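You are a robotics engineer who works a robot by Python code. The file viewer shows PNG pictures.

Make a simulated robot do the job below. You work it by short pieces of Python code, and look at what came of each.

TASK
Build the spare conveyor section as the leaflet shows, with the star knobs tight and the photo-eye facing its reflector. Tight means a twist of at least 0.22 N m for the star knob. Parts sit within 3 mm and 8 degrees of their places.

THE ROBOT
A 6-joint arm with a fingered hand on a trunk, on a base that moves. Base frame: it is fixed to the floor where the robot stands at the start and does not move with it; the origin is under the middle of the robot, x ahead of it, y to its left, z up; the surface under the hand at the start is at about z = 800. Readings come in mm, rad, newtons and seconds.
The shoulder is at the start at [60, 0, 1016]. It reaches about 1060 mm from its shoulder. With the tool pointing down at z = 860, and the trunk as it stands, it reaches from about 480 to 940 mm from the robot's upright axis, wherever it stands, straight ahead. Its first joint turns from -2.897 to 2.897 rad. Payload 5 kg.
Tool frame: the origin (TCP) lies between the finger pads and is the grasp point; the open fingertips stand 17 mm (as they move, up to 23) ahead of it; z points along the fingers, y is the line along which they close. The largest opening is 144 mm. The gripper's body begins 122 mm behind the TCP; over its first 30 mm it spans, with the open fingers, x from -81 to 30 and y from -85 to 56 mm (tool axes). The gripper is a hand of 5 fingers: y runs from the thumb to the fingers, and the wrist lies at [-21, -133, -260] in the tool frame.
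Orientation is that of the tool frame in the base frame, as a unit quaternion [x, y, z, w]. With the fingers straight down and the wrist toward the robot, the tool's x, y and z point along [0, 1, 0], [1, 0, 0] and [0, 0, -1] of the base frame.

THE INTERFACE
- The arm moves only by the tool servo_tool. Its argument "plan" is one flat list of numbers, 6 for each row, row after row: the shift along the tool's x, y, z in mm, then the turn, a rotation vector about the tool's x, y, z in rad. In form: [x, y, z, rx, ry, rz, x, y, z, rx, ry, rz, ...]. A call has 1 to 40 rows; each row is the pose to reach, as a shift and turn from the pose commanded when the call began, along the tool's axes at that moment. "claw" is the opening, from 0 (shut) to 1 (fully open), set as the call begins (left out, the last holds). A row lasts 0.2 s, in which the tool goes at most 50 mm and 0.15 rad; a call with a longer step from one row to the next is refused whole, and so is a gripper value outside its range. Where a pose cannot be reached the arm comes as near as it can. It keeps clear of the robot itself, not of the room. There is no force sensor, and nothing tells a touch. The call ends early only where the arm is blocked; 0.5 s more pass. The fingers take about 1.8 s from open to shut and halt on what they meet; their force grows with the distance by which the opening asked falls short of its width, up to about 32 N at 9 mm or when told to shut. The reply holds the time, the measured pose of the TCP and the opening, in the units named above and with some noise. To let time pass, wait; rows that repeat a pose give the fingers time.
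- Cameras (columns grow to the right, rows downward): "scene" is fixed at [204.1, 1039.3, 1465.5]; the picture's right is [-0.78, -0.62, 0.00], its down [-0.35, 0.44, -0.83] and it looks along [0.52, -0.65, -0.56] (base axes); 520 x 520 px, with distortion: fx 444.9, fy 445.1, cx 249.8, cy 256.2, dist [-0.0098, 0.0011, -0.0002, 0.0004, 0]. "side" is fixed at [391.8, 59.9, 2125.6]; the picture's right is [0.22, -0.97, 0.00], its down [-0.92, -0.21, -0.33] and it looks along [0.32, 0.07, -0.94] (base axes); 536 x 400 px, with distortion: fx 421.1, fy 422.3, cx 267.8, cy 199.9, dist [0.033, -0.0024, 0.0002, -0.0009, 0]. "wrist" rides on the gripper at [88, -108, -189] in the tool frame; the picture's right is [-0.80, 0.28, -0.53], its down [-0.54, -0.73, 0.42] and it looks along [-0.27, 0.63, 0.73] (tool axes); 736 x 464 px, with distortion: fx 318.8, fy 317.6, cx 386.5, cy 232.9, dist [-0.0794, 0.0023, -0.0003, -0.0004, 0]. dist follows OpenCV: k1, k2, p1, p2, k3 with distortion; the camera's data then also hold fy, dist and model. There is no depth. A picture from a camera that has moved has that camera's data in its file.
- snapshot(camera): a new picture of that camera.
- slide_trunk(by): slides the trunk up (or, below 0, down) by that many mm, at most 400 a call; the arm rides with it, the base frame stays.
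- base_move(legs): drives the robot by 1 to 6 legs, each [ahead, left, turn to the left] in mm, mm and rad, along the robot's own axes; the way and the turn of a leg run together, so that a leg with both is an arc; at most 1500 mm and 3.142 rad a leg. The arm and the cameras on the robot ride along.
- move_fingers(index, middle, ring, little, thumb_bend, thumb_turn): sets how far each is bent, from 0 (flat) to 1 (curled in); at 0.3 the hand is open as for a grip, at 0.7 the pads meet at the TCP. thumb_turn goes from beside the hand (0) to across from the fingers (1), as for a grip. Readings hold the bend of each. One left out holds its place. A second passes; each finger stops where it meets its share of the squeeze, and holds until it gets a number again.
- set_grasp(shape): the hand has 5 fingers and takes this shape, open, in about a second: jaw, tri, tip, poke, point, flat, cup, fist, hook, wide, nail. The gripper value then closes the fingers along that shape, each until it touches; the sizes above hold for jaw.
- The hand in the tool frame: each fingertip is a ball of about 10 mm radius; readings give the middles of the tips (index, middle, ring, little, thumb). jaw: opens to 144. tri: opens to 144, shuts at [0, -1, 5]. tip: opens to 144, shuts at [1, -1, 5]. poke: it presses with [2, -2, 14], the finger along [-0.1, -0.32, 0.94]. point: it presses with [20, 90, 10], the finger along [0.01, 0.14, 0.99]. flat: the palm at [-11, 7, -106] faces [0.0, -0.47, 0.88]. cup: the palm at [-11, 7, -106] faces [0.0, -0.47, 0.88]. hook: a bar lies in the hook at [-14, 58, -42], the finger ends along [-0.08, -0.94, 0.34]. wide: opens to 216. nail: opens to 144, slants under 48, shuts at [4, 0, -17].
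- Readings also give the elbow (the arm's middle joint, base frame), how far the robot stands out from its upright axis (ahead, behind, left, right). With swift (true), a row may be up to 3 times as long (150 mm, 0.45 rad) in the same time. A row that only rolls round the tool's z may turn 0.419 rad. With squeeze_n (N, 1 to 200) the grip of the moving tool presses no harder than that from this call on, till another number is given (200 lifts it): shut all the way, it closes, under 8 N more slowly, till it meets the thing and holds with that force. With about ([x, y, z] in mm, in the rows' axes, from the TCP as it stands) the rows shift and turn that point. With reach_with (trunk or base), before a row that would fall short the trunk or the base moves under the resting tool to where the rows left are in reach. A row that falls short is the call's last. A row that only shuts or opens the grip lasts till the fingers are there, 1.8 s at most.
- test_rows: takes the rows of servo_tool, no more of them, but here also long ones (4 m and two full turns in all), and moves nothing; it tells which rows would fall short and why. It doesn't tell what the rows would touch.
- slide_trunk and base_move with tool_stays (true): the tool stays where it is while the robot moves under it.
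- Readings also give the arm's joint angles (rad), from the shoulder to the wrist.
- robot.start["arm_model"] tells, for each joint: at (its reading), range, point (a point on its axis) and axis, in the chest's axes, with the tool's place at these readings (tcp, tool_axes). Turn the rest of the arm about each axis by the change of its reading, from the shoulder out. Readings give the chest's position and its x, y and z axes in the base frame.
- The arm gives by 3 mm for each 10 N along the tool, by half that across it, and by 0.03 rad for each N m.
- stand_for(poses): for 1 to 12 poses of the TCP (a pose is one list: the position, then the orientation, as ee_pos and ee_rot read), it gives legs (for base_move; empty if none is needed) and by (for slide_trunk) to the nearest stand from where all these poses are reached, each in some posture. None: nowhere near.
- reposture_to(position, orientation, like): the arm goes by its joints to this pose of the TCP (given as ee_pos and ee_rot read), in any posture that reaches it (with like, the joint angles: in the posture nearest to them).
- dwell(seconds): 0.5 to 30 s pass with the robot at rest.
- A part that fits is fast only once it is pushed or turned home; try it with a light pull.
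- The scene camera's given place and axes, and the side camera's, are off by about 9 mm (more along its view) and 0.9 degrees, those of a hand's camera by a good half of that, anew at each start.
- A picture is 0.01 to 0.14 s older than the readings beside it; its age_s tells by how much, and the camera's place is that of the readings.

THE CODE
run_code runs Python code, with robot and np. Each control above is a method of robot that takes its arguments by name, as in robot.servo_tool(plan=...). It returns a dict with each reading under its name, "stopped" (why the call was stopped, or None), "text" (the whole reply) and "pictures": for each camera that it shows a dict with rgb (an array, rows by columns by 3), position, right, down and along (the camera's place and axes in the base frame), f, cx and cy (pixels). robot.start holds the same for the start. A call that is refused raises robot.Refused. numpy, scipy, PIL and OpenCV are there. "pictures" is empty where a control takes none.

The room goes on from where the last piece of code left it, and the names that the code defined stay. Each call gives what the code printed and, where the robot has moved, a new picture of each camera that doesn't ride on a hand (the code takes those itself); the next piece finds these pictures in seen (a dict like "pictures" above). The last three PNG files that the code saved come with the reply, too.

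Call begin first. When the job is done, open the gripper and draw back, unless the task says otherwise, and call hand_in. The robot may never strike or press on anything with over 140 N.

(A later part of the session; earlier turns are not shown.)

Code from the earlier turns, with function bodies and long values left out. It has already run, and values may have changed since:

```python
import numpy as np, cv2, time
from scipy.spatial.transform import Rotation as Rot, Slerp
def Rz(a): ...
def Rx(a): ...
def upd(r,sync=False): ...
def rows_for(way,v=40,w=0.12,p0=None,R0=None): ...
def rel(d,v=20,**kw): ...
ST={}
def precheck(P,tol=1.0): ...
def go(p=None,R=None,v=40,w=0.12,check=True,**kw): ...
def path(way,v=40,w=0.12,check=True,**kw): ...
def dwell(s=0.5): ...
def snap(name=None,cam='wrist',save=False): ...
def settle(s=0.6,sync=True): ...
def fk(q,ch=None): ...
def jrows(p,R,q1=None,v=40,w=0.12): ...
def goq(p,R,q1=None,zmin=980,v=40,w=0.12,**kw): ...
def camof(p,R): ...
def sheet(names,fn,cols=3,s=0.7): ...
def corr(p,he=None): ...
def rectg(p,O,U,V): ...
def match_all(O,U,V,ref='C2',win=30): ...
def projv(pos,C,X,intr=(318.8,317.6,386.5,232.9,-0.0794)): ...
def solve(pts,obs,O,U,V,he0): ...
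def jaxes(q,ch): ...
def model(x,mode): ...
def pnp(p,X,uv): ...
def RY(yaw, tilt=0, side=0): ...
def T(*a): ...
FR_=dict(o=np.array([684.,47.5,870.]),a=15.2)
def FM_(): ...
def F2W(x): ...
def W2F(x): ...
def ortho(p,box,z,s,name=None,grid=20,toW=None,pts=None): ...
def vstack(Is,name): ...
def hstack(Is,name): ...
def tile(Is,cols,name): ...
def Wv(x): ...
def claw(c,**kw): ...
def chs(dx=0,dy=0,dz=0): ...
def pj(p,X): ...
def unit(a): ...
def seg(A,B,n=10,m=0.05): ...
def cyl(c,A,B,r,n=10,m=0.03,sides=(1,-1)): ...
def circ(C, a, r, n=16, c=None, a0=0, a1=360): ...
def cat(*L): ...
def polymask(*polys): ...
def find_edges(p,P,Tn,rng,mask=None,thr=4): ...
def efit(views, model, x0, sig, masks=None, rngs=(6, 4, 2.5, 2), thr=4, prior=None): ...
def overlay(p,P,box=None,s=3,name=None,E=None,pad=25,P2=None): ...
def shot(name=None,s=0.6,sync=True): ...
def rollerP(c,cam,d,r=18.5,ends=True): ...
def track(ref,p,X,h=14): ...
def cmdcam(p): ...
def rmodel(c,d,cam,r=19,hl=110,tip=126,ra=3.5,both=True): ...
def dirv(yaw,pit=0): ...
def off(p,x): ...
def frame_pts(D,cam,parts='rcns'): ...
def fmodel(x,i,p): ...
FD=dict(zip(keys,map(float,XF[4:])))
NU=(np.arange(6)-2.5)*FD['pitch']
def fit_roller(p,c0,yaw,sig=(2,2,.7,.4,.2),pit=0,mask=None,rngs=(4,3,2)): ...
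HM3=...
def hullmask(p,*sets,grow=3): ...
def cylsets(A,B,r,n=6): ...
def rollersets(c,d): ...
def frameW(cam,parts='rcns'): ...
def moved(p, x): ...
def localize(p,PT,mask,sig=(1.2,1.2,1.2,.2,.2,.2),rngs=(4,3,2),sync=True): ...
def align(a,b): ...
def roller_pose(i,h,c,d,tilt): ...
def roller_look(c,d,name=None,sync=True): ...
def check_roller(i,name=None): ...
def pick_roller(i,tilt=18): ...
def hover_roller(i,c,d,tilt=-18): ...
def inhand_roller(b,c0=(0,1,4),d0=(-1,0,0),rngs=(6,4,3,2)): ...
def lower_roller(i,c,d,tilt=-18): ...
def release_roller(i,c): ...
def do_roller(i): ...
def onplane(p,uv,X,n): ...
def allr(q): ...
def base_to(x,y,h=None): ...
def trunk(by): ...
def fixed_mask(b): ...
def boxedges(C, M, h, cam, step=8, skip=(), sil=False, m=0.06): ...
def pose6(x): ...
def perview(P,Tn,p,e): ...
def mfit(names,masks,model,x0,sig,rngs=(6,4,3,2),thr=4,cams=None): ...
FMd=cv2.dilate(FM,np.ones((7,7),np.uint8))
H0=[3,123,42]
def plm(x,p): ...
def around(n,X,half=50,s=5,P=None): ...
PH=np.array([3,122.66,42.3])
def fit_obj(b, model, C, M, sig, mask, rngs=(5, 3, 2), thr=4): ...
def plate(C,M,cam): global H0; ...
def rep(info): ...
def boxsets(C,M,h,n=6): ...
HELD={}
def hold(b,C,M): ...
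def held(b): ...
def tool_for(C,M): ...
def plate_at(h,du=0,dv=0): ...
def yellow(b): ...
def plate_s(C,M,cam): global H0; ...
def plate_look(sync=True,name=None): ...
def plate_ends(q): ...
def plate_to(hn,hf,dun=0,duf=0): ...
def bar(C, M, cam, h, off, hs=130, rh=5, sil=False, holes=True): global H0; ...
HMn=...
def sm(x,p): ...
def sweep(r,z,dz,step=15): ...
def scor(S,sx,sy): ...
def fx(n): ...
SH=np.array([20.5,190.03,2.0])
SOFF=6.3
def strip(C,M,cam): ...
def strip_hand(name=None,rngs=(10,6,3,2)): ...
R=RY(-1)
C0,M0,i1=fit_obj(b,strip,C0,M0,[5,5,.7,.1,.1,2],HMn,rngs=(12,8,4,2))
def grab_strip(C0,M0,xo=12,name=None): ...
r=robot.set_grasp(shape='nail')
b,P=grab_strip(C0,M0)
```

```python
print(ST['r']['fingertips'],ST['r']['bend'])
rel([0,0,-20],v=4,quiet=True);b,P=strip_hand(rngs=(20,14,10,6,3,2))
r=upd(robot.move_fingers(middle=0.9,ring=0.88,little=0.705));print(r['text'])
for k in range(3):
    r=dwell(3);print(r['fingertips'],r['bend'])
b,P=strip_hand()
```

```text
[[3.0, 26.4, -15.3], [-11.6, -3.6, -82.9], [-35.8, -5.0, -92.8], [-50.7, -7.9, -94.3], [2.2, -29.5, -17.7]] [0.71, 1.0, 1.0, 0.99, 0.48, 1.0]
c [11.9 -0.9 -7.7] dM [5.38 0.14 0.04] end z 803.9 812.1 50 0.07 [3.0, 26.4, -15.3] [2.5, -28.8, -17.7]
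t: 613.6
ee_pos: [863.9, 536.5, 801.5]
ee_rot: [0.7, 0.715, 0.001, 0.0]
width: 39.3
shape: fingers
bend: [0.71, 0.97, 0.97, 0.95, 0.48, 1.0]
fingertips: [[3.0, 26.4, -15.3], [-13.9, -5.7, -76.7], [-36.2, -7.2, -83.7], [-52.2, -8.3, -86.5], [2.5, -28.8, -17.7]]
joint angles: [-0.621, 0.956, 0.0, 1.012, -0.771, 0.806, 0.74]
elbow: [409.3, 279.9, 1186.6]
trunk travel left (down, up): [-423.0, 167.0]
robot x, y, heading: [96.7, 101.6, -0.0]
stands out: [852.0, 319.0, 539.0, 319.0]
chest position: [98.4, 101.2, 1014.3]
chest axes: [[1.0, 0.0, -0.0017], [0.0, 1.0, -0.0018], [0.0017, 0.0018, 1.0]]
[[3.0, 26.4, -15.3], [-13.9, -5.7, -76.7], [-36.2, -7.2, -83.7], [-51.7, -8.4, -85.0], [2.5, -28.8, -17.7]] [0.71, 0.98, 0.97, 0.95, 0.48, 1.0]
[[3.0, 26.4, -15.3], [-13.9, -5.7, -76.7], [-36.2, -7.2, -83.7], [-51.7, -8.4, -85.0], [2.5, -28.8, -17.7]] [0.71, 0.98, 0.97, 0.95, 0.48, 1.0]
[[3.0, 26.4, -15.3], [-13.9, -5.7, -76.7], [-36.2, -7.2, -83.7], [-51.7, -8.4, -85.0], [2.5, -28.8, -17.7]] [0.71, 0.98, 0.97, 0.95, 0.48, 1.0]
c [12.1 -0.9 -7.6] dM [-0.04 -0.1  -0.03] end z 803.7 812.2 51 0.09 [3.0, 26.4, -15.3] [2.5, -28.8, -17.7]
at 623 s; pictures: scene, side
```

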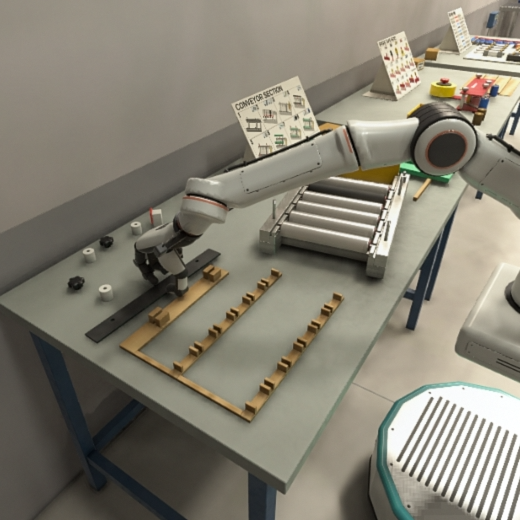

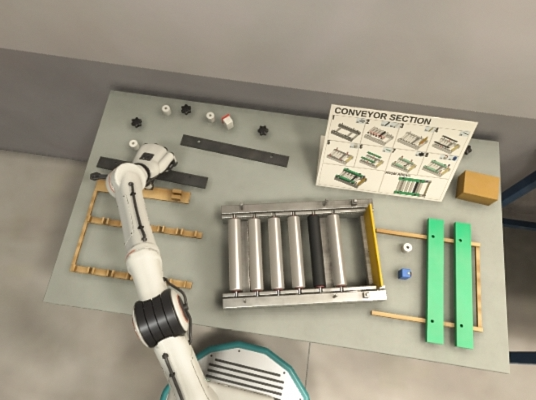

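```python
for k in range(9):
    r=upd(robot.move_fingers(middle=0.9,ring=0.86,little=0.705));print(r['fingertips'],r['bend'])
b,P=strip_hand()
```

```text
[[3.0, 26.4, -15.3], [-13.6, -10.4, -72.8], [-35.5, -9.9, -78.8], [-53.4, -7.4, -77.5], [2.5, -28.8, -17.7]] [0.71, 0.96, 0.95, 0.91, 0.48, 1.0]
[[3.0, 26.4, -15.3], [-14.5, -12.8, -68.2], [-35.9, -11.9, -76.0], [-52.4, -7.0, -73.3], [2.5, -28.8, -17.7]] [0.71, 0.94, 0.94, 0.89, 0.48, 1.0]
[[3.0, 26.4, -15.3], [-13.9, -14.7, -64.7], [-34.7, -13.4, -72.3], [-52.5, -9.3, -68.7], [2.5, -28.8, -17.7]] [0.71, 0.93, 0.93, 0.88, 0.48, 1.0]
[[3.0, 26.4, -15.3], [-13.9, -18.3, -60.8], [-35.5, -16.9, -69.4], [-52.9, -9.3, -64.5], [2.5, -28.8, -17.7]] [0.71, 0.91, 0.92, 0.86, 0.48, 1.0]
[[3.0, 26.4, -15.3], [-14.0, -19.7, -56.1], [-34.9, -19.7, -65.6], [-51.7, -10.3, -62.4], [2.5, -28.8, -17.7]] [0.71, 0.9, 0.9, 0.85, 0.48, 1.0]
[[3.0, 26.4, -15.3], [-14.0, -19.7, -56.1], [-35.6, -21.4, -59.9], [-51.6, -10.1, -58.4], [2.5, -28.8, -17.7]] [0.71, 0.9, 0.89, 0.84, 0.48, 1.0]
[[3.0, 26.4, -15.3], [-14.0, -19.7, -56.1], [-34.2, -23.3, -53.6], [-51.8, -10.1, -52.7], [2.5, -28.8, -17.7]] [0.71, 0.9, 0.87, 0.83, 0.48, 1.0]
[[3.0, 26.4, -15.3], [-14.0, -19.7, -56.1], [-34.1, -22.4, -48.7], [-52.5, -9.0, -50.0], [2.5, -28.8, -17.7]] [0.71, 0.9, 0.86, 0.82, 0.48, 1.0]
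[[3.0, 26.4, -15.3], [-14.0, -19.7, -56.1], [-33.3, -22.8, -47.8], [-52.2, -7.6, -45.2], [2.5, -28.8, -17.7]] [0.71, 0.9, 0.86, 0.81, 0.48, 1.0]
c [12.1 -0.9 -7.6] dM [ 0.    0.05 -0.01] end z 803.7 812.2 51 0.1 [3.0, 26.4, -15.3] [2.5, -28.8, -17.7]
at 632 s; pictures: scene, side
```

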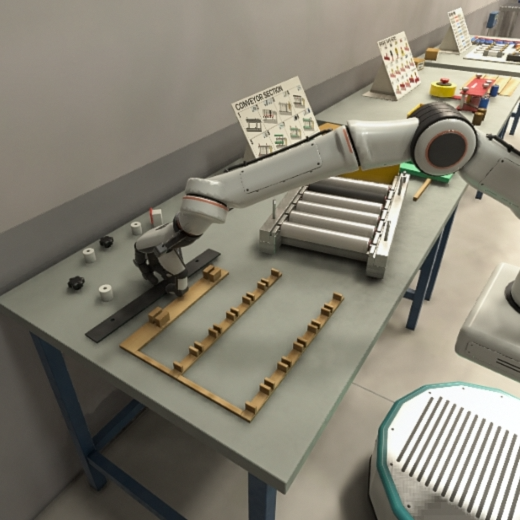

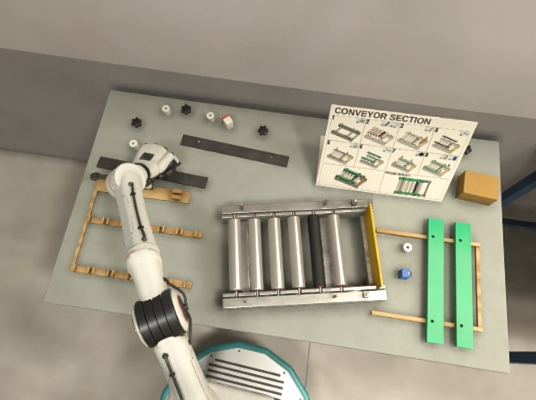

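```python
def unfold(target=0.705,n=40,**kw):
    for k in range(n):
        r=upd(robot.move_fingers(little=target,**kw))
        if r['bend'][3]<=target+0.006:break
    r=upd(robot.move_fingers(little=target));print(k,r['fingertips'],r['bend'])
unfold();b,P=strip_hand()
for k in range(4):
    rel([0,0,8],v=4,quiet=True);b,P=strip_hand(rngs=(14,10,6,3,2))
print(ST['r']['fingertips'])
```

```text
8 [[3.0, 26.4, -15.3], [-14.0, -19.7, -56.1], [-33.3, -22.8, -47.8], [-59.0, 9.8, -20.1], [2.5, -28.8, -17.7]] [0.71, 0.9, 0.86, 0.71, 0.48, 1.0]
c [12.1 -0.9 -7.6] dM [-0.02 -0.05 -0.01] end z 803.6 812.2 51 0.07 [3.0, 26.4, -15.3] [2.5, -28.8, -17.7]
c [11.7 -1.  -7.8] dM [-0.03  0.22  0.05] end z 811.4 820.9 47 0.07 [3.0, 26.4, -15.3] [2.5, -28.8, -17.7]
c [12.7 -0.7 -7.4] dM [-0.36 -0.36 -0.19] end z 816.6 828.8 48 0.09 [3.0, 26.4, -15.3] [2.5, -28.8, -17.7]
c [12.8 -0.7 -7.3] dM [-0.02 -0.02 -0.01] end z 826.3 838.5 46 0.08 [3.0, 26.4, -15.3] [2.5, -28.8, -17.7]
c [12.3 -0.8 -7.5] dM [0.16 0.3  0.09] end z 833.4 844.4 45 0.06 [3.0, 26.4, -15.3] [2.5, -28.8, -17.7]
[[3.0, 26.4, -15.3], [-14.0, -19.7, -56.1], [-33.3, -22.8, -47.8], [-59.0, 9.8, -20.1], [2.5, -28.8, -17.7]]
at 647 s; pictures: scene, side
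```

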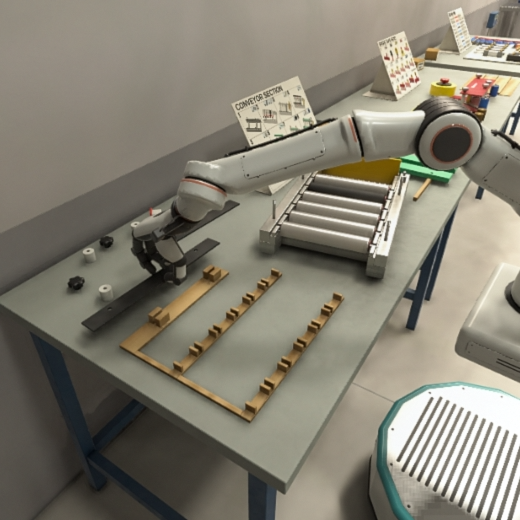

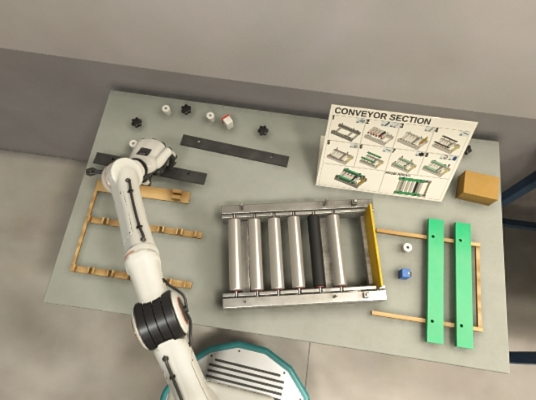

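```python
def bar_target(side,h,off=SOFF,du=0,dv=0,pitch=0):
    # top face at height h over the rail; side +1 far, -1 near
    M=Rz(FR_['a']+(0 if side>0 else -180))@Rx(pitch)
    return F2W([du,side*(FD['sv']-off)+dv,h]),M
b=shot()
pT,RT=tool_for(*bar_target(-1,95))
way=[(ST['p']*[1,1,0]+[0,0,900],None),(np.array([800,480,965.]),RY(-10)),(np.array([640,300,965.]),RY(-60)),(np.array([570,120,965.]),RY(-110)),(pT,RT)]
P_=rows_for(way,22,.05);print(len(P_),precheck(P_))
path(way[:3],v=22,w=.05);b,P=strip_hand()
path(way[3:],v=22,w=.05);b,P=strip_hand()
def bar_look(model,mask,half,off,side,sync=True,name=None,rngs=(10,6,3,2),skip=None):
    b=shot(name,sync=False);M0=HELD['M'].copy();c0=HELD['c'].copy()
    C,M,i=fit_obj(b,model,*held(b),[2,2,2,3,2,1.5],mask,rngs=rngs);hold(b,C,M)
    q,i2=localize(b,frameW(b['position']),mask|fixed_mask(b)|hullmask(b,*boxsets(C-M[:,2]*half[2],M,half)),sync=sync)
    C,M=held(q);H=[W2F(C+M@[off,s*129.9,-2*half[2]]) for s in(1,-1)]
    E=[h-np.array([np.sign(h[0])*FD['su'],side*FD['sv'],0]) for h in H]
    print('slip',(HELD['c']-c0).round(1),np.degrees(Rot.from_matrix(M0.T@HELD['M']).as_rotvec()).round(1),i['n'],i['med'],'loc',i2['x'].round(1),i2['n'],i2['med'],'\n  hole err (cam side, other)',E[0].round(1),E[1].round(1),'lag',(q['tp']-ST['p']).round(1))
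    return q,np.vstack([model(C,M,q['position'])[0],frameW(q['position'])[0]]),E
go(*tool_for(*bar_target(-1,68)),v=10,w=.02);q,P,E=bar_look(strip,HMn,SH,SOFF,-1,name='NS0')
overlay(q,P,(0,40,640,464),2.4,'a.png')
```

```text
64 [ 0.02   0.268  0.     1.727 -1.024  2.249  2.056]
at [636.6 298.5 964.2] err [-3.4 -1.5 -0.8] [ 0.4 -0.1  0. ] w 39.3 q [-0.65  0.18  0.    1.8  -1.12  1.56  1.47] t 654.1
c [11.6 -0.9 -7.6] dM [0.06 0.53 0.1 ] end z 969.0 976.4 53 0.09 [3.0, 26.4, -15.3] [2.5, -28.8, -17.7]
at [549.8  22.3 954.2] err [-0.9 -1.1 -2.5] [ 0.3  0.  -0.1] w 39.3 q [ 0.02  0.26  0.    1.74 -1.01  2.23  2.06] t 663.0
c [11.6 -0.8 -7.3] dM [-0.16  0.1   0.  ] end z 959.0 961.5 54 0.09 [3.0, 26.4, -15.3] [2.5, -28.8, -17.7]
at [550.2  21.4 926.9] err [-0.7 -1.3 -3. ] [ 0.4 -0.4  0.2] w 39.3 q [ 0.02  0.3   0.    1.76 -0.96  2.15  2.13] t 664.7
slip [0. 0. 0.] [-0.   0.1 -0. ] 53 0.1 loc [-0.9  0.8  1.  -0.1  0.  -0.1] 48 0.25 
  hole err (cam side, other) [ 0.2 -2.4 59.9] [-0.5 -2.4 61.1] lag [0. 0. 0.]
at 665 s; pictures: scene, side, a.png
```

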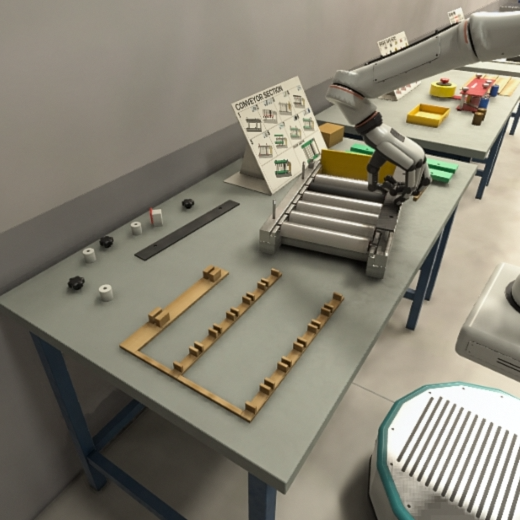

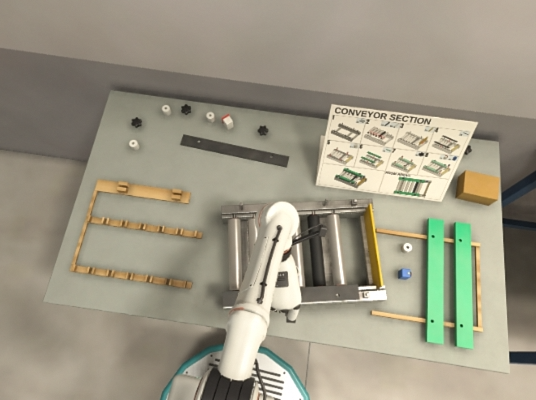

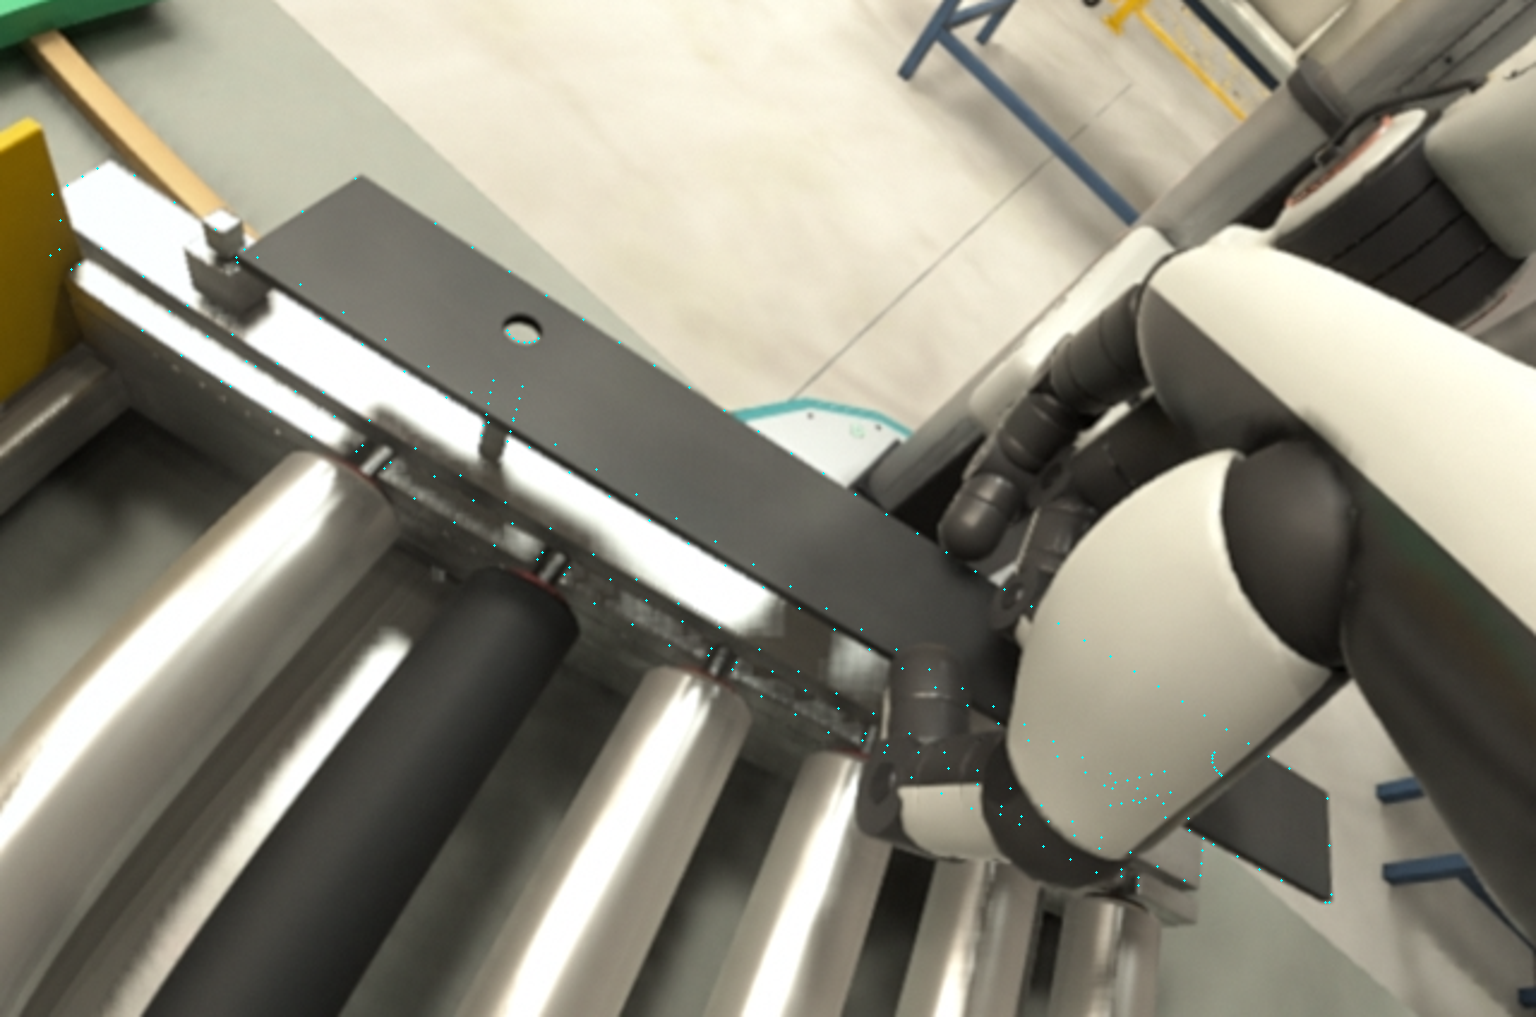

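```python
def toW(PT): return F2W(PT[0]),PT[1]@FM_().T
def studtips(x,p):
    cam=W2F(p['position']);L=[frame_pts(FD,cam,'rn')]
    for su in(1,-1):
        for sv in(1,-1):
            c=np.array([su*x[2],sv*x[3],x[0]]);L+=[circ(c,[0,0,1],x[1],7,cam,110,250),cyl(cam,c*[1,1,0]+[0,0,10],c-[0,0,10],x[4],6),cyl(cam,c-[0,0,3],c-[0,0,1],x[1]+(x[4]-x[1])*.3,2)]
    return toW(cat(*L))
nm=['F0','F1','F2','F3','F4','F5','C13','pl6b']
x,info=mfit(nm,[FMd]*7+[HM3],studtips,[50,3.2,129.6,141.7,3.9],[3,.6,.5,.5,.3],rngs=(4,3,2));XT=x
tile([around(info['vs'][i],F2W([a*130,b*141.7,45]),14,13,info['P'][i]) for i,a,b in[(0,1,1),(0,1,-1),(1,-1,1),(3,-1,-1),(4,-1,-1),(6,-1,1),(7,1,1),(7,1,-1)]],4,'a.png')
```

```text
[ 49.03   3.88 129.63 141.63   3.87] 1170 0.21 [0.21 0.09 0.07 0.07 0.05]
at 665 s; pictures: a.png
```

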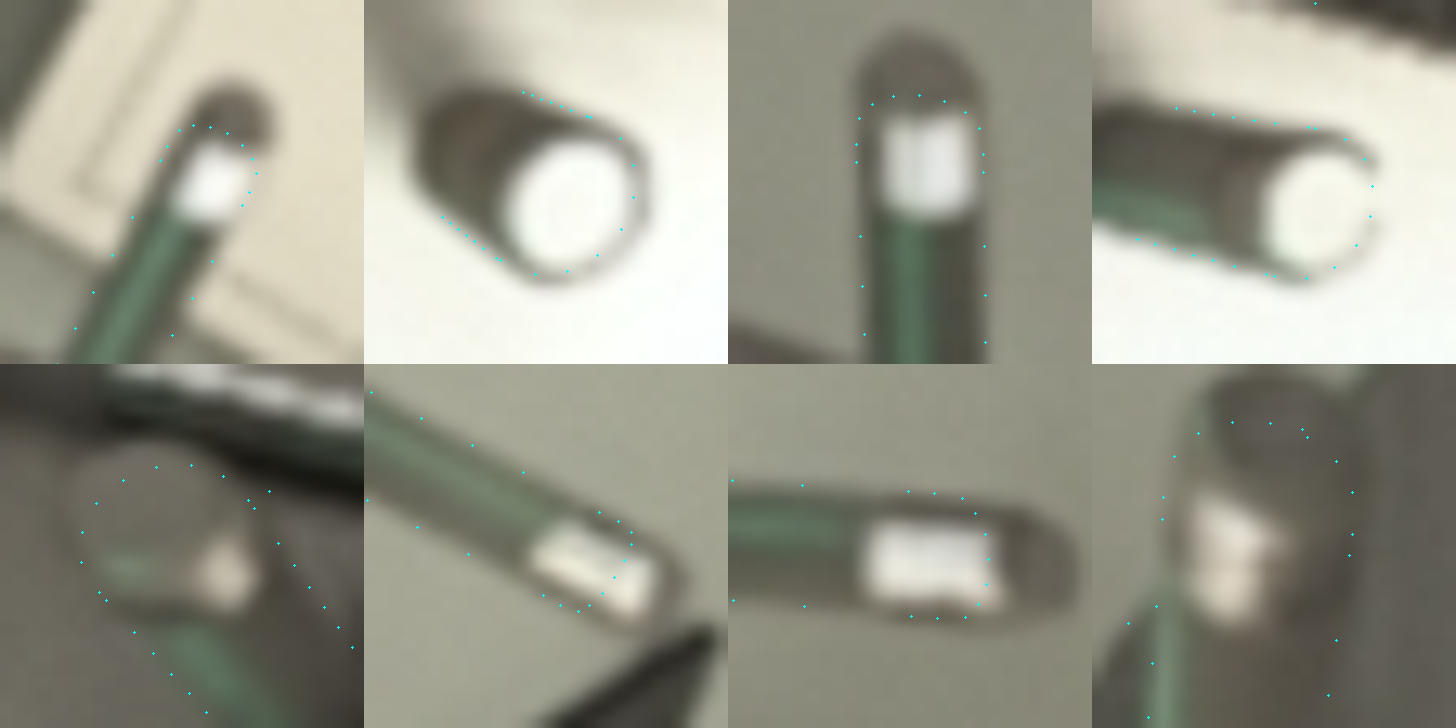

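```python
def studtips(x,p):
    cam=W2F(p['position']);L=[frame_pts(FD,cam,'rn')]
    for su in(1,-1):
        for sv in(1,-1):
            c=np.array([su*x[2],sv*x[3],x[0]]);L+=[circ(c,[0,0,1],x[1],9,cam,120,240),cyl(cam,c*[1,1,0]+[0,0,10],c-[0,0,4],x[4],8)]
    return toW(cat(*L))
x,info=mfit(nm,[FMd]*7+[HM3],studtips,[56,3.2,129.6,141.7,3.9],[2,.6,.5,.5,.3],rngs=(2.5,2,1.5));XT=x
tile([around(info['vs'][i],F2W([a*130,b*141.7,50]),14,13,info['P'][i]) for i,a,b in[(0,1,1),(0,1,-1),(1,-1,1),(3,-1,-1),(4,-1,-1),(6,-1,1),(7,1,1),(7,1,-1)]],4,'a.png')
def rollers_m(x,p):
    cam=W2F(p['position']);L=[frame_pts(FD,cam,'r')]
    for k in range(6): L.append(cyl(cam,[x[k],-100,x[6]],[x[k],100,x[6]],x[7],14))
    return toW(cat(*L))
x,info=mfit(['K0','K1','K2','K3'],[HM3]*4,rollers_m,np.r_[NU,-8.3,19],[1]*6+[1,.3],rngs=(3,2));XR=x;print(x[:6]-NU)
```

```text
[ 55.91   2.99 129.63 141.52   3.9 ] 1189 0.2 [0.2  0.12 0.07 0.07 0.04]
[-155.11  -93.42  -31.55   30.22   92.68  154.29   -7.16   19.02] 665 0.11 [0.29 0.23 0.19 0.21 0.27 0.35 0.5  0.05]
[-0.517 -0.662 -0.627 -0.699 -0.078 -0.309]
at 665 s; pictures: a.png
```

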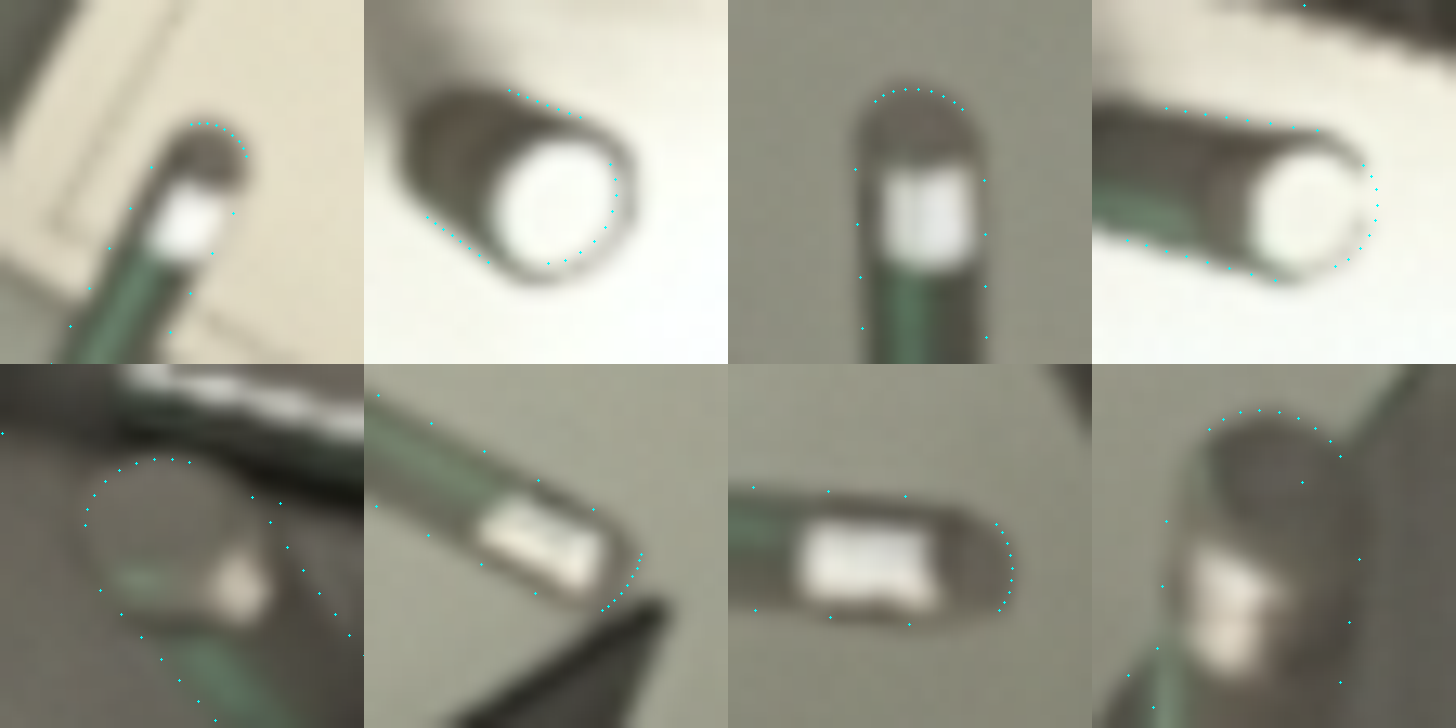

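```python
FD['h']=56.;FD['sv']=141.6
I3=np.eye(3)
BOX=[(np.array([44.6,s*142.5,-35]),I3,np.array([239,13.5,35])) for s in(1,-1)]+[(np.array([44.6,s*119.6,-35]),I3,np.array([239,4.7,35])) for s in(1,-1)]+[(np.array([261.5,0,7]),I3,PH)]
CYL=[(np.array([u,-111,-7.5]),np.array([u,111,-7.5]),19) for u in XR[:6]]+[(np.array([a*129.6,b_*141.6,0]),np.array([a*129.6,b_*141.6,56]),3.9) for a in(1,-1) for b_ in(1,-1)]
BOX+=[(np.array([222,s*141.6,8]),I3,np.array([8,8,8.])) for s in(1,-1)]
MORE=[]
def occluded(P,cam,boxes,cyls,shr=.8):
    D=P-cam;L=np.linalg.norm(D,axis=1);D=D/np.maximum(L,1e-6)[:,None];occ=np.zeros(len(P),bool);Le=L-1.5
    for C,M,h in boxes:
        o=(cam-C)@M;d=D@M;d=np.where(np.abs(d)<1e-9,1e-9,d);hh=np.maximum(np.array(h)-shr,.3)
        t1=(-hh-o)/d;t2=(hh-o)/d;tn=np.minimum(t1,t2).max(1);tf=np.maximum(t1,t2).min(1)
        occ|=(tn<tf)&(tn<Le)&(tf>0)
    for A,B,r in cyls:
        a=unit(B-A);ln=np.linalg.norm(B-A);o=cam-A;oa=o@a;da=D@a;op=o-oa*a;dp=D-np.outer(da,a)
        qa=(dp*dp).sum(1)+1e-12;qb=dp@op;qc=op@op-(r-shr)**2;ds=qb*qb-qa*qc;sq=np.sqrt(np.maximum(ds,0))
        da=np.where(np.abs(da)<1e-9,1e-9,da);s1=(shr-oa)/da;s2=(ln-shr-oa)/da
        tn=np.maximum((-qb-sq)/qa,np.minimum(s1,s2));tf=np.minimum((-qb+sq)/qa,np.maximum(s1,s2))
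        occ|=(ds>0)&(tn<tf)&(tn<Le)&(tf>0)
    return occ
def sceneW(camW):
    global H0
    cam=W2F(camW);H0=PH
    L=[frame_pts(FD,cam)]+[cyl(cam,[u,-100,-7.5],[u,100,-7.5],19,12) for u in XR[:6]]+[boxedges(np.array([261.5,-.4,6.8]),I3,PH,cam,step=14,sil=True)]
    L+=[circ(np.array([a*129.6,b_*141.6,55.9]),[0,0,1],3,3,cam,140,220) for a in(1,-1) for b_ in(1,-1)]
    L+=[f(cam) for f in MORE]
    P,Tn=cat(*L);k=~occluded(P,cam,BOX,CYL)&(np.linalg.norm(P-cam,axis=1)>5)
    return toW((P[k],Tn[k]))
def bar_look(model,mask,half,off,side,sync=True,name=None,rngs=(10,6,3,2)):
    b=shot(name,sync=False);M0=HELD['M'].copy();c0=HELD['c'].copy()
    C,M,i=fit_obj(b,model,*held(b),[2,2,2,3,2,1.5],mask,rngs=rngs);hold(b,C,M)
    PT=sceneW(b['position'])
    q,i2=localize(b,PT,mask|hullmask(b,*boxsets(C-M[:,2]*half[2],M,half)),sync=sync)
    C,M=held(q);H=[W2F(C+M@[off,s*129.7,-2*half[2]]) for s in(1,-1)]
    E=[h-np.array([np.sign(h[0])*FD['su'],side*FD['sv'],0]) for h in H]
    print('slip',(HELD['c']-c0).round(1),np.degrees(Rot.from_matrix(M0.T@HELD['M']).as_rotvec()).round(1),i['n'],i['med'],'loc',i2['x'].round(1),i2['n'],i2['med'],'\n  hole err (cam side, other)',E[0].round(1),E[1].round(1),'lag',(q['tp']-ST['p']).round(1))
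    return q,np.vstack([model(C,M,q['position'])[0],PT[0]]),E
q,P,E=bar_look(strip,HMn,SH,SOFF,-1)
for it in range(4):
    go(*tool_for(*bar_target(-1,63)),v=3,w=.01,quiet=True);q,P,E=bar_look(strip,HMn,SH,SOFF,-1)
    if max(np.linalg.norm(e[:2]) for e in E)<.7:break
hstack([around(q,F2W([130,-141.6,56]),30,10,P),around(q,F2W([-130,-141.6,56]),50,6,P)],'a.png')
```

```text
slip [0.2 0.  0.1] [-0.1 -0.1 -0. ] 53 0.13 loc [-0.4  1.3  1.1 -0.1  0.  -0.1] 122 0.22 
  hole err (cam side, other) [-0.2 -2.3 59.9] [-0.4 -1.7 61.2] lag [0. 0. 0.]
slip [0.1 0.  0.1] [-0.  -0.1 -0. ] 53 0.11 loc [-0.1 -0.5  0.9 -0.1  0.1 -0. ] 117 0.2 
  hole err (cam side, other) [ 0.5  0.1 58. ] [ 0.3  0.7 58.8] lag [0. 0. 0.]
slip [-0.3 -0.1 -0.3] [0.1 0.4 0.1] 53 0.11 loc [-0.8  1.   0.8 -0.1  0.1 -0. ] 116 0.2 
  hole err (cam side, other) [-1.2 -0.1 59.7] [-1.4  0.1 58.7] lag [0. 0. 0.]
slip [0.2 0.1 0.2] [-0.1 -0.2 -0. ] 50 0.09 loc [ 0.6  1.1 -0.1 -0.1  0.  -0.1] 115 0.21 
  hole err (cam side, other) [ 0.2 -0.2 59.9] [-0.   0.2 58.7] lag [0. 0. 0.]
at 670 s; pictures: scene, side, a.png
```

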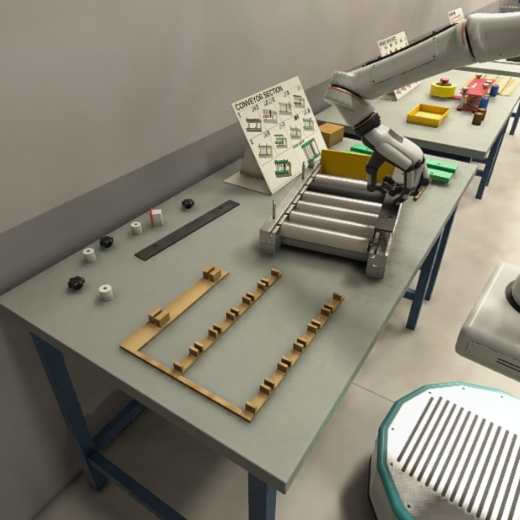

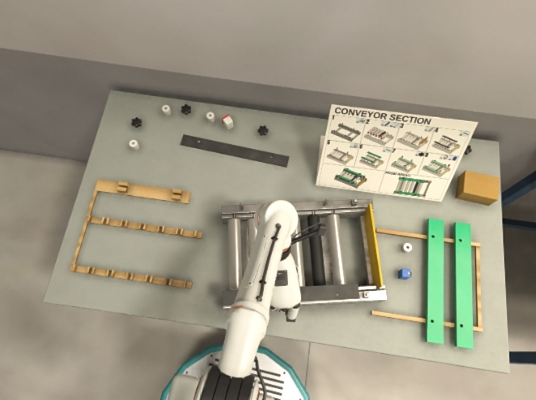

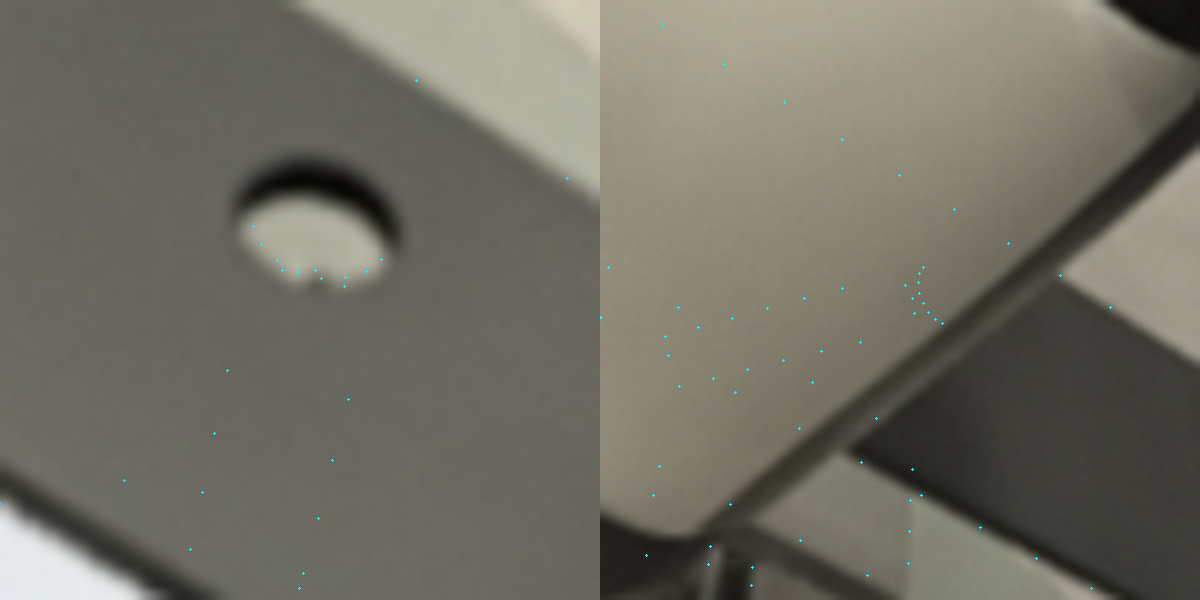

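```python
go(*tool_for(*bar_target(-1,53)),v=1.5,w=.01,quiet=True);q,P,E=bar_look(strip,HMn,SH,SOFF,-1,sync=False)
hstack([around(q,F2W([130,-141.6,56]),30,10,P),around(q,F2W([-130,-141.6,56]),50,6,P)],'b.png')
```

```text
slip [0.3 1.6 0.2] [ 1.6  1.8 -0.5] 54 0.13 loc [-0.2 -0.5  0.8 -0.1  0.  -0. ] 114 0.22 
  hole err (cam side, other) [ 0.9 -1.  51.8] [ 0.7  0.1 46.1] lag [ 1.  -0.1  0.3]
at 672 s; pictures: scene, side, b.png
```

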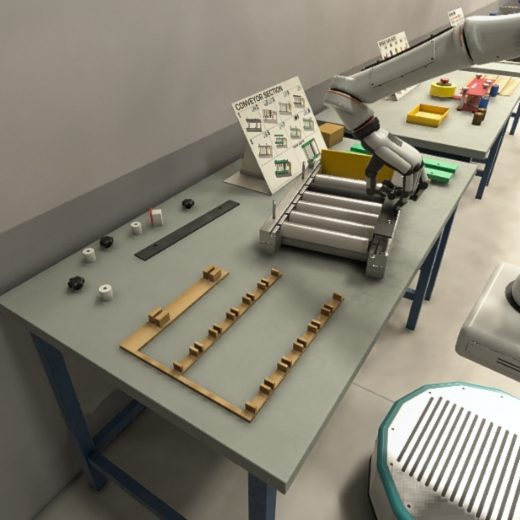

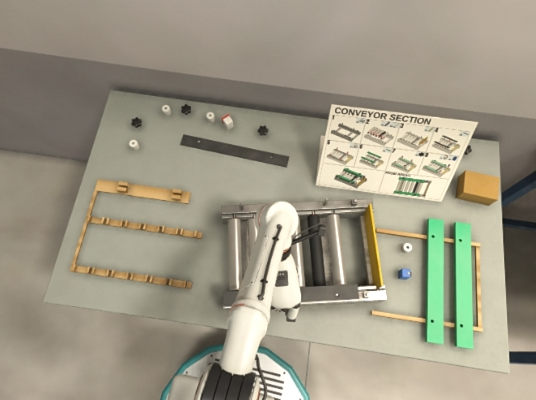

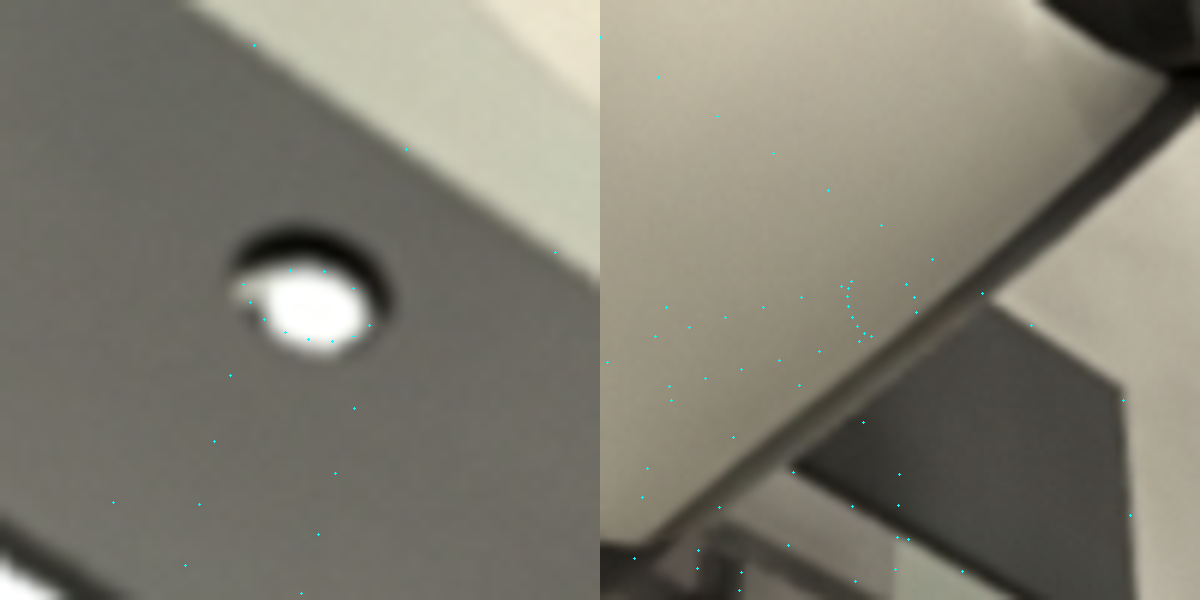

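```python
def slide_down(model,mask,half,off,side,E,zs,gain=.7):
    for z in zs:
        e=(E[0]+E[1])/2;d=FM_()@np.array([-gain*e[0],-gain*e[1],z-e[2]])
        rel(d,v=2.5,quiet=True);q,P,E=bar_look(model,mask,half,off,side,sync=False)
        if abs(E[0][2]-E[1][2])>14 or (q['tp']-ST['p'])[2]>3: print('CHECK');break
    return q,P,E
q,P,E=slide_down(strip,HMn,SH,SOFF,-1,E,[46,38,28,18,10])
overlay(q,P,(0,40,640,464),2.4,'a.png')
```

```text
slip [ 0.6 -0.   0.4] [-0.6 -0.  -0.1] 52 0.11 loc [-0.5 -0.1  0.1 -0.1  0.1  0. ] 110 0.22 
  hole err (cam side, other) [ 0.3 -1.2 46.8] [ 0.1  0.1 43.5] lag [ 0.4  0.4 -0.2]
slip [-0.3 -0.  -0.5] [ 2.1 -0.1  0.1] 51 0.11 loc [-1.   0.5 -0.3 -0.1  0.1 -0.1] 106 0.23 
  hole err (cam side, other) [ 0.5 -1.1 45. ] [ 0.6  0.4 32.3] lag [ 0.5 -0.4 -0. ]
slip [ 0.8  0.7 -0.4] [-2.7  6.3  0. ] 47 0.09 loc [-1.1 -0.8  0.5 -0.1  0.   0.1] 118 0.28 
  hole err (cam side, other) [ 0.8 -0.9 27.2] [ 0.6 -1.  26.7] lag [-0.3 -0.4 -0.8]
slip [-0.8 -0.8 -1.3] [ 0.   0.7 -0.1] 47 0.07 loc [-0.7  0.4 -0.  -0.1 -0.   0. ] 112 0.26 
  hole err (cam side, other) [-0.4  0.2 20.7] [-0.7  0.2 20.1] lag [-0.7 -0.6  0.4]
slip [-1.4 -3.2  2.6] [0.  0.1 0.3] 41 0.04 loc [-0.1 -0.7  0.1 -0.1  0.   0. ] 78 0.24 
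  hole err (cam side, other) [-1.9  4.6  7.6] [-2.1  3.8  6.6] lag [0.3 0.2 0.2]
at 681 s; pictures: scene, side, a.png
```

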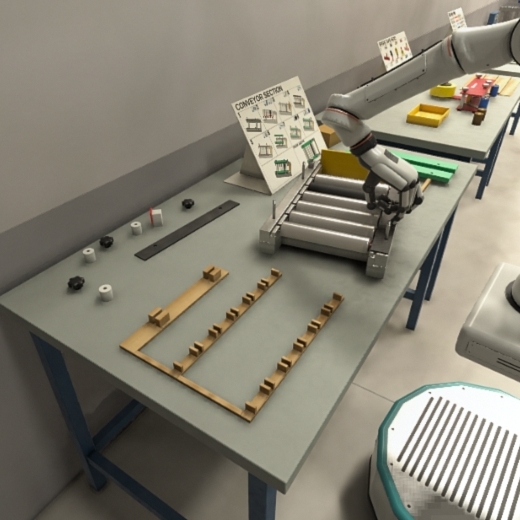

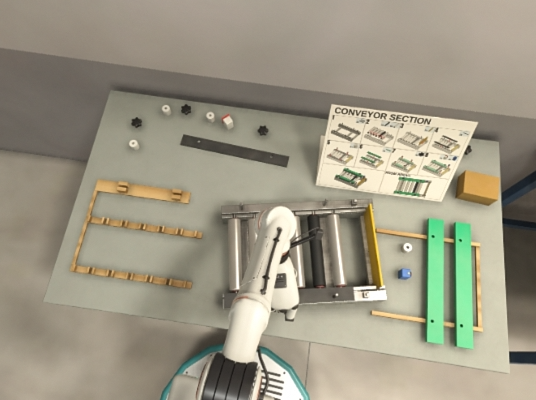

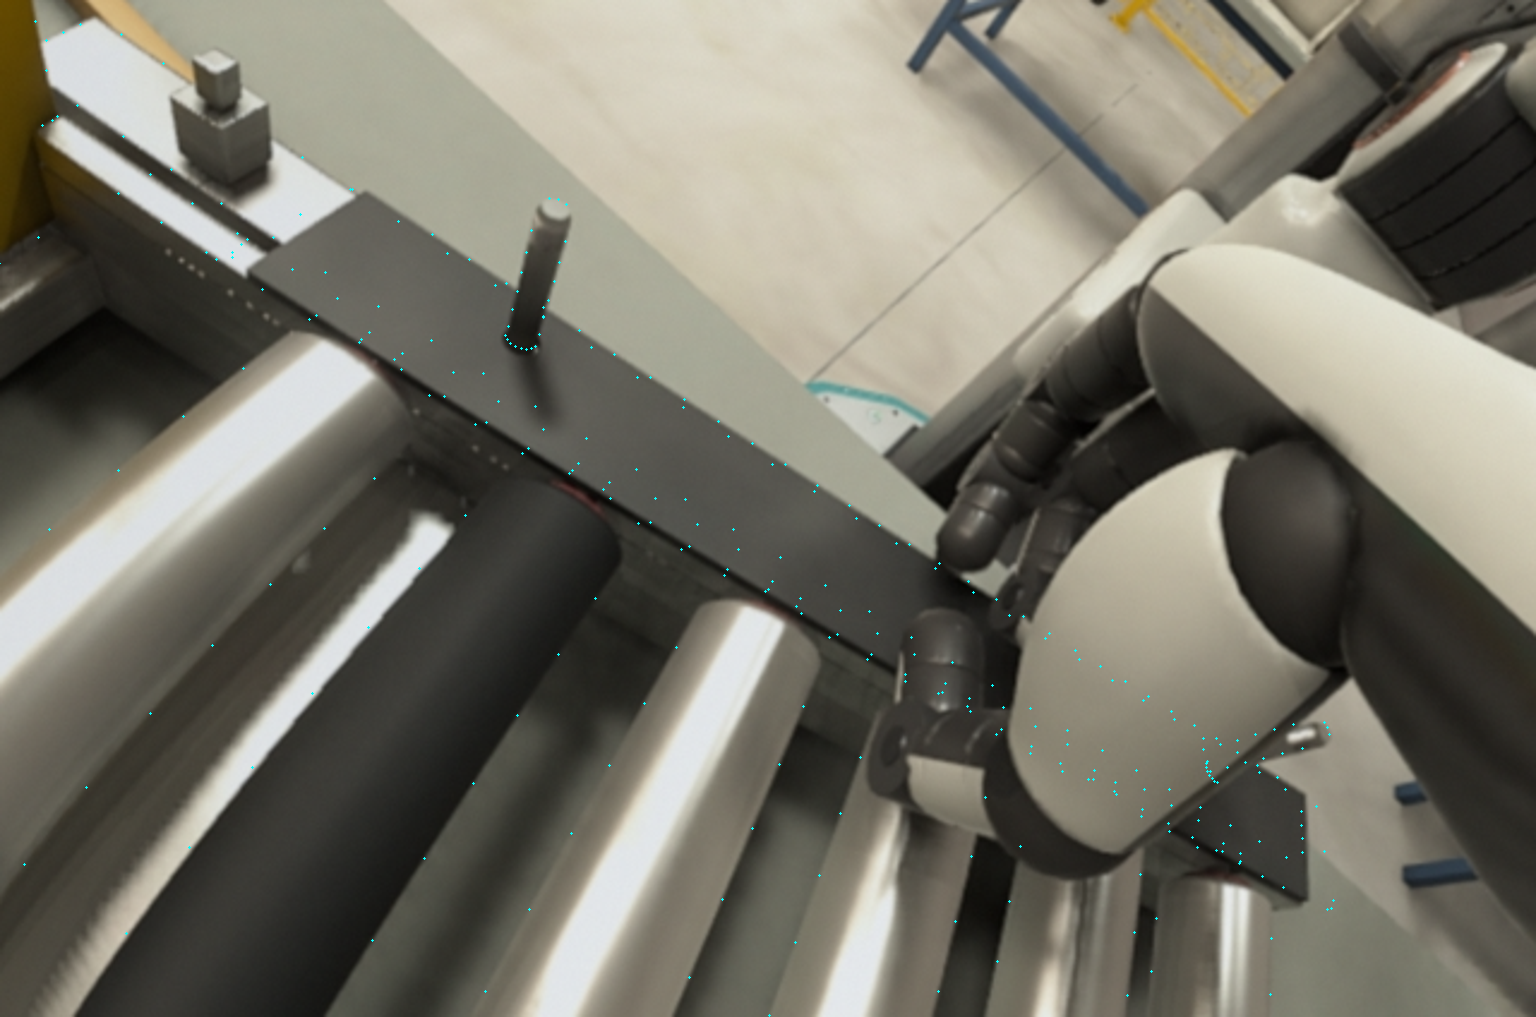

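```python
print(ST['r']['fingertips'])
rel([0,0,25],v=6,quiet=True);claw(0.4,squeeze_n=200);r=dwell();print(r['shape'],r['fingertips'])
rel([0,0,30],v=12,quiet=True)
def add_bar(side,h,half,off):
    C,M=bar_target(side,h,off);Cf=W2F(C)-[0,0,half[2]];Mf=FM_().T@M
    BOX.append((Cf,Mf,half))
    def f(cam):
        global H0;H0=half;return boxedges(Cf,Mf,half,cam,step=16,sil=True)
    MORE.append(f)
def check_bar(model,side,h,half,off,mask,name=None):
    b=shot(name,sync=False);C0,M0=bar_target(side,h,off)
    q,i2=localize(b,sceneW(b['position']),mask|hullmask(b,*boxsets(C0-M0[:,2]*half[2],M0,half)))
    C,M,i=fit_obj(q,model,C0,M0,[1,1,3,1,1,.5],mask);print('seat dev',rep(i),'loc',i2['x'].round(1),i2['med'])
    return q,i['P']
q,P=check_bar(strip,-1,4,SH,SOFF,HMn);overlay(q,P,(0,40,640,464),2,'b.png')
```

```text
[[3.5, 19.9, -16.5], [-14.0, -19.7, -56.1], [-33.3, -22.8, -47.8], [-60.0, 14.6, -17.7], [2.5, -19.3, -21.4]]
nail [[0.0, 39.5, -6.9], [-13.0, -5.4, -66.6], [-35.4, -9.9, -77.7], [-51.6, -11.3, -87.2], [-0.2, -39.5, -9.0]]
seat dev [ 0.31 -0.62 -0.1  -0.24  1.42 -0.18] n55 med0.23 sd[0.31 0.51 0.5  0.27 0.76 0.15] loc [-1.1 -0.2  0.3 -0.1 -0.   0. ] 0.19
at 685 s; pictures: scene, side, b.png
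```

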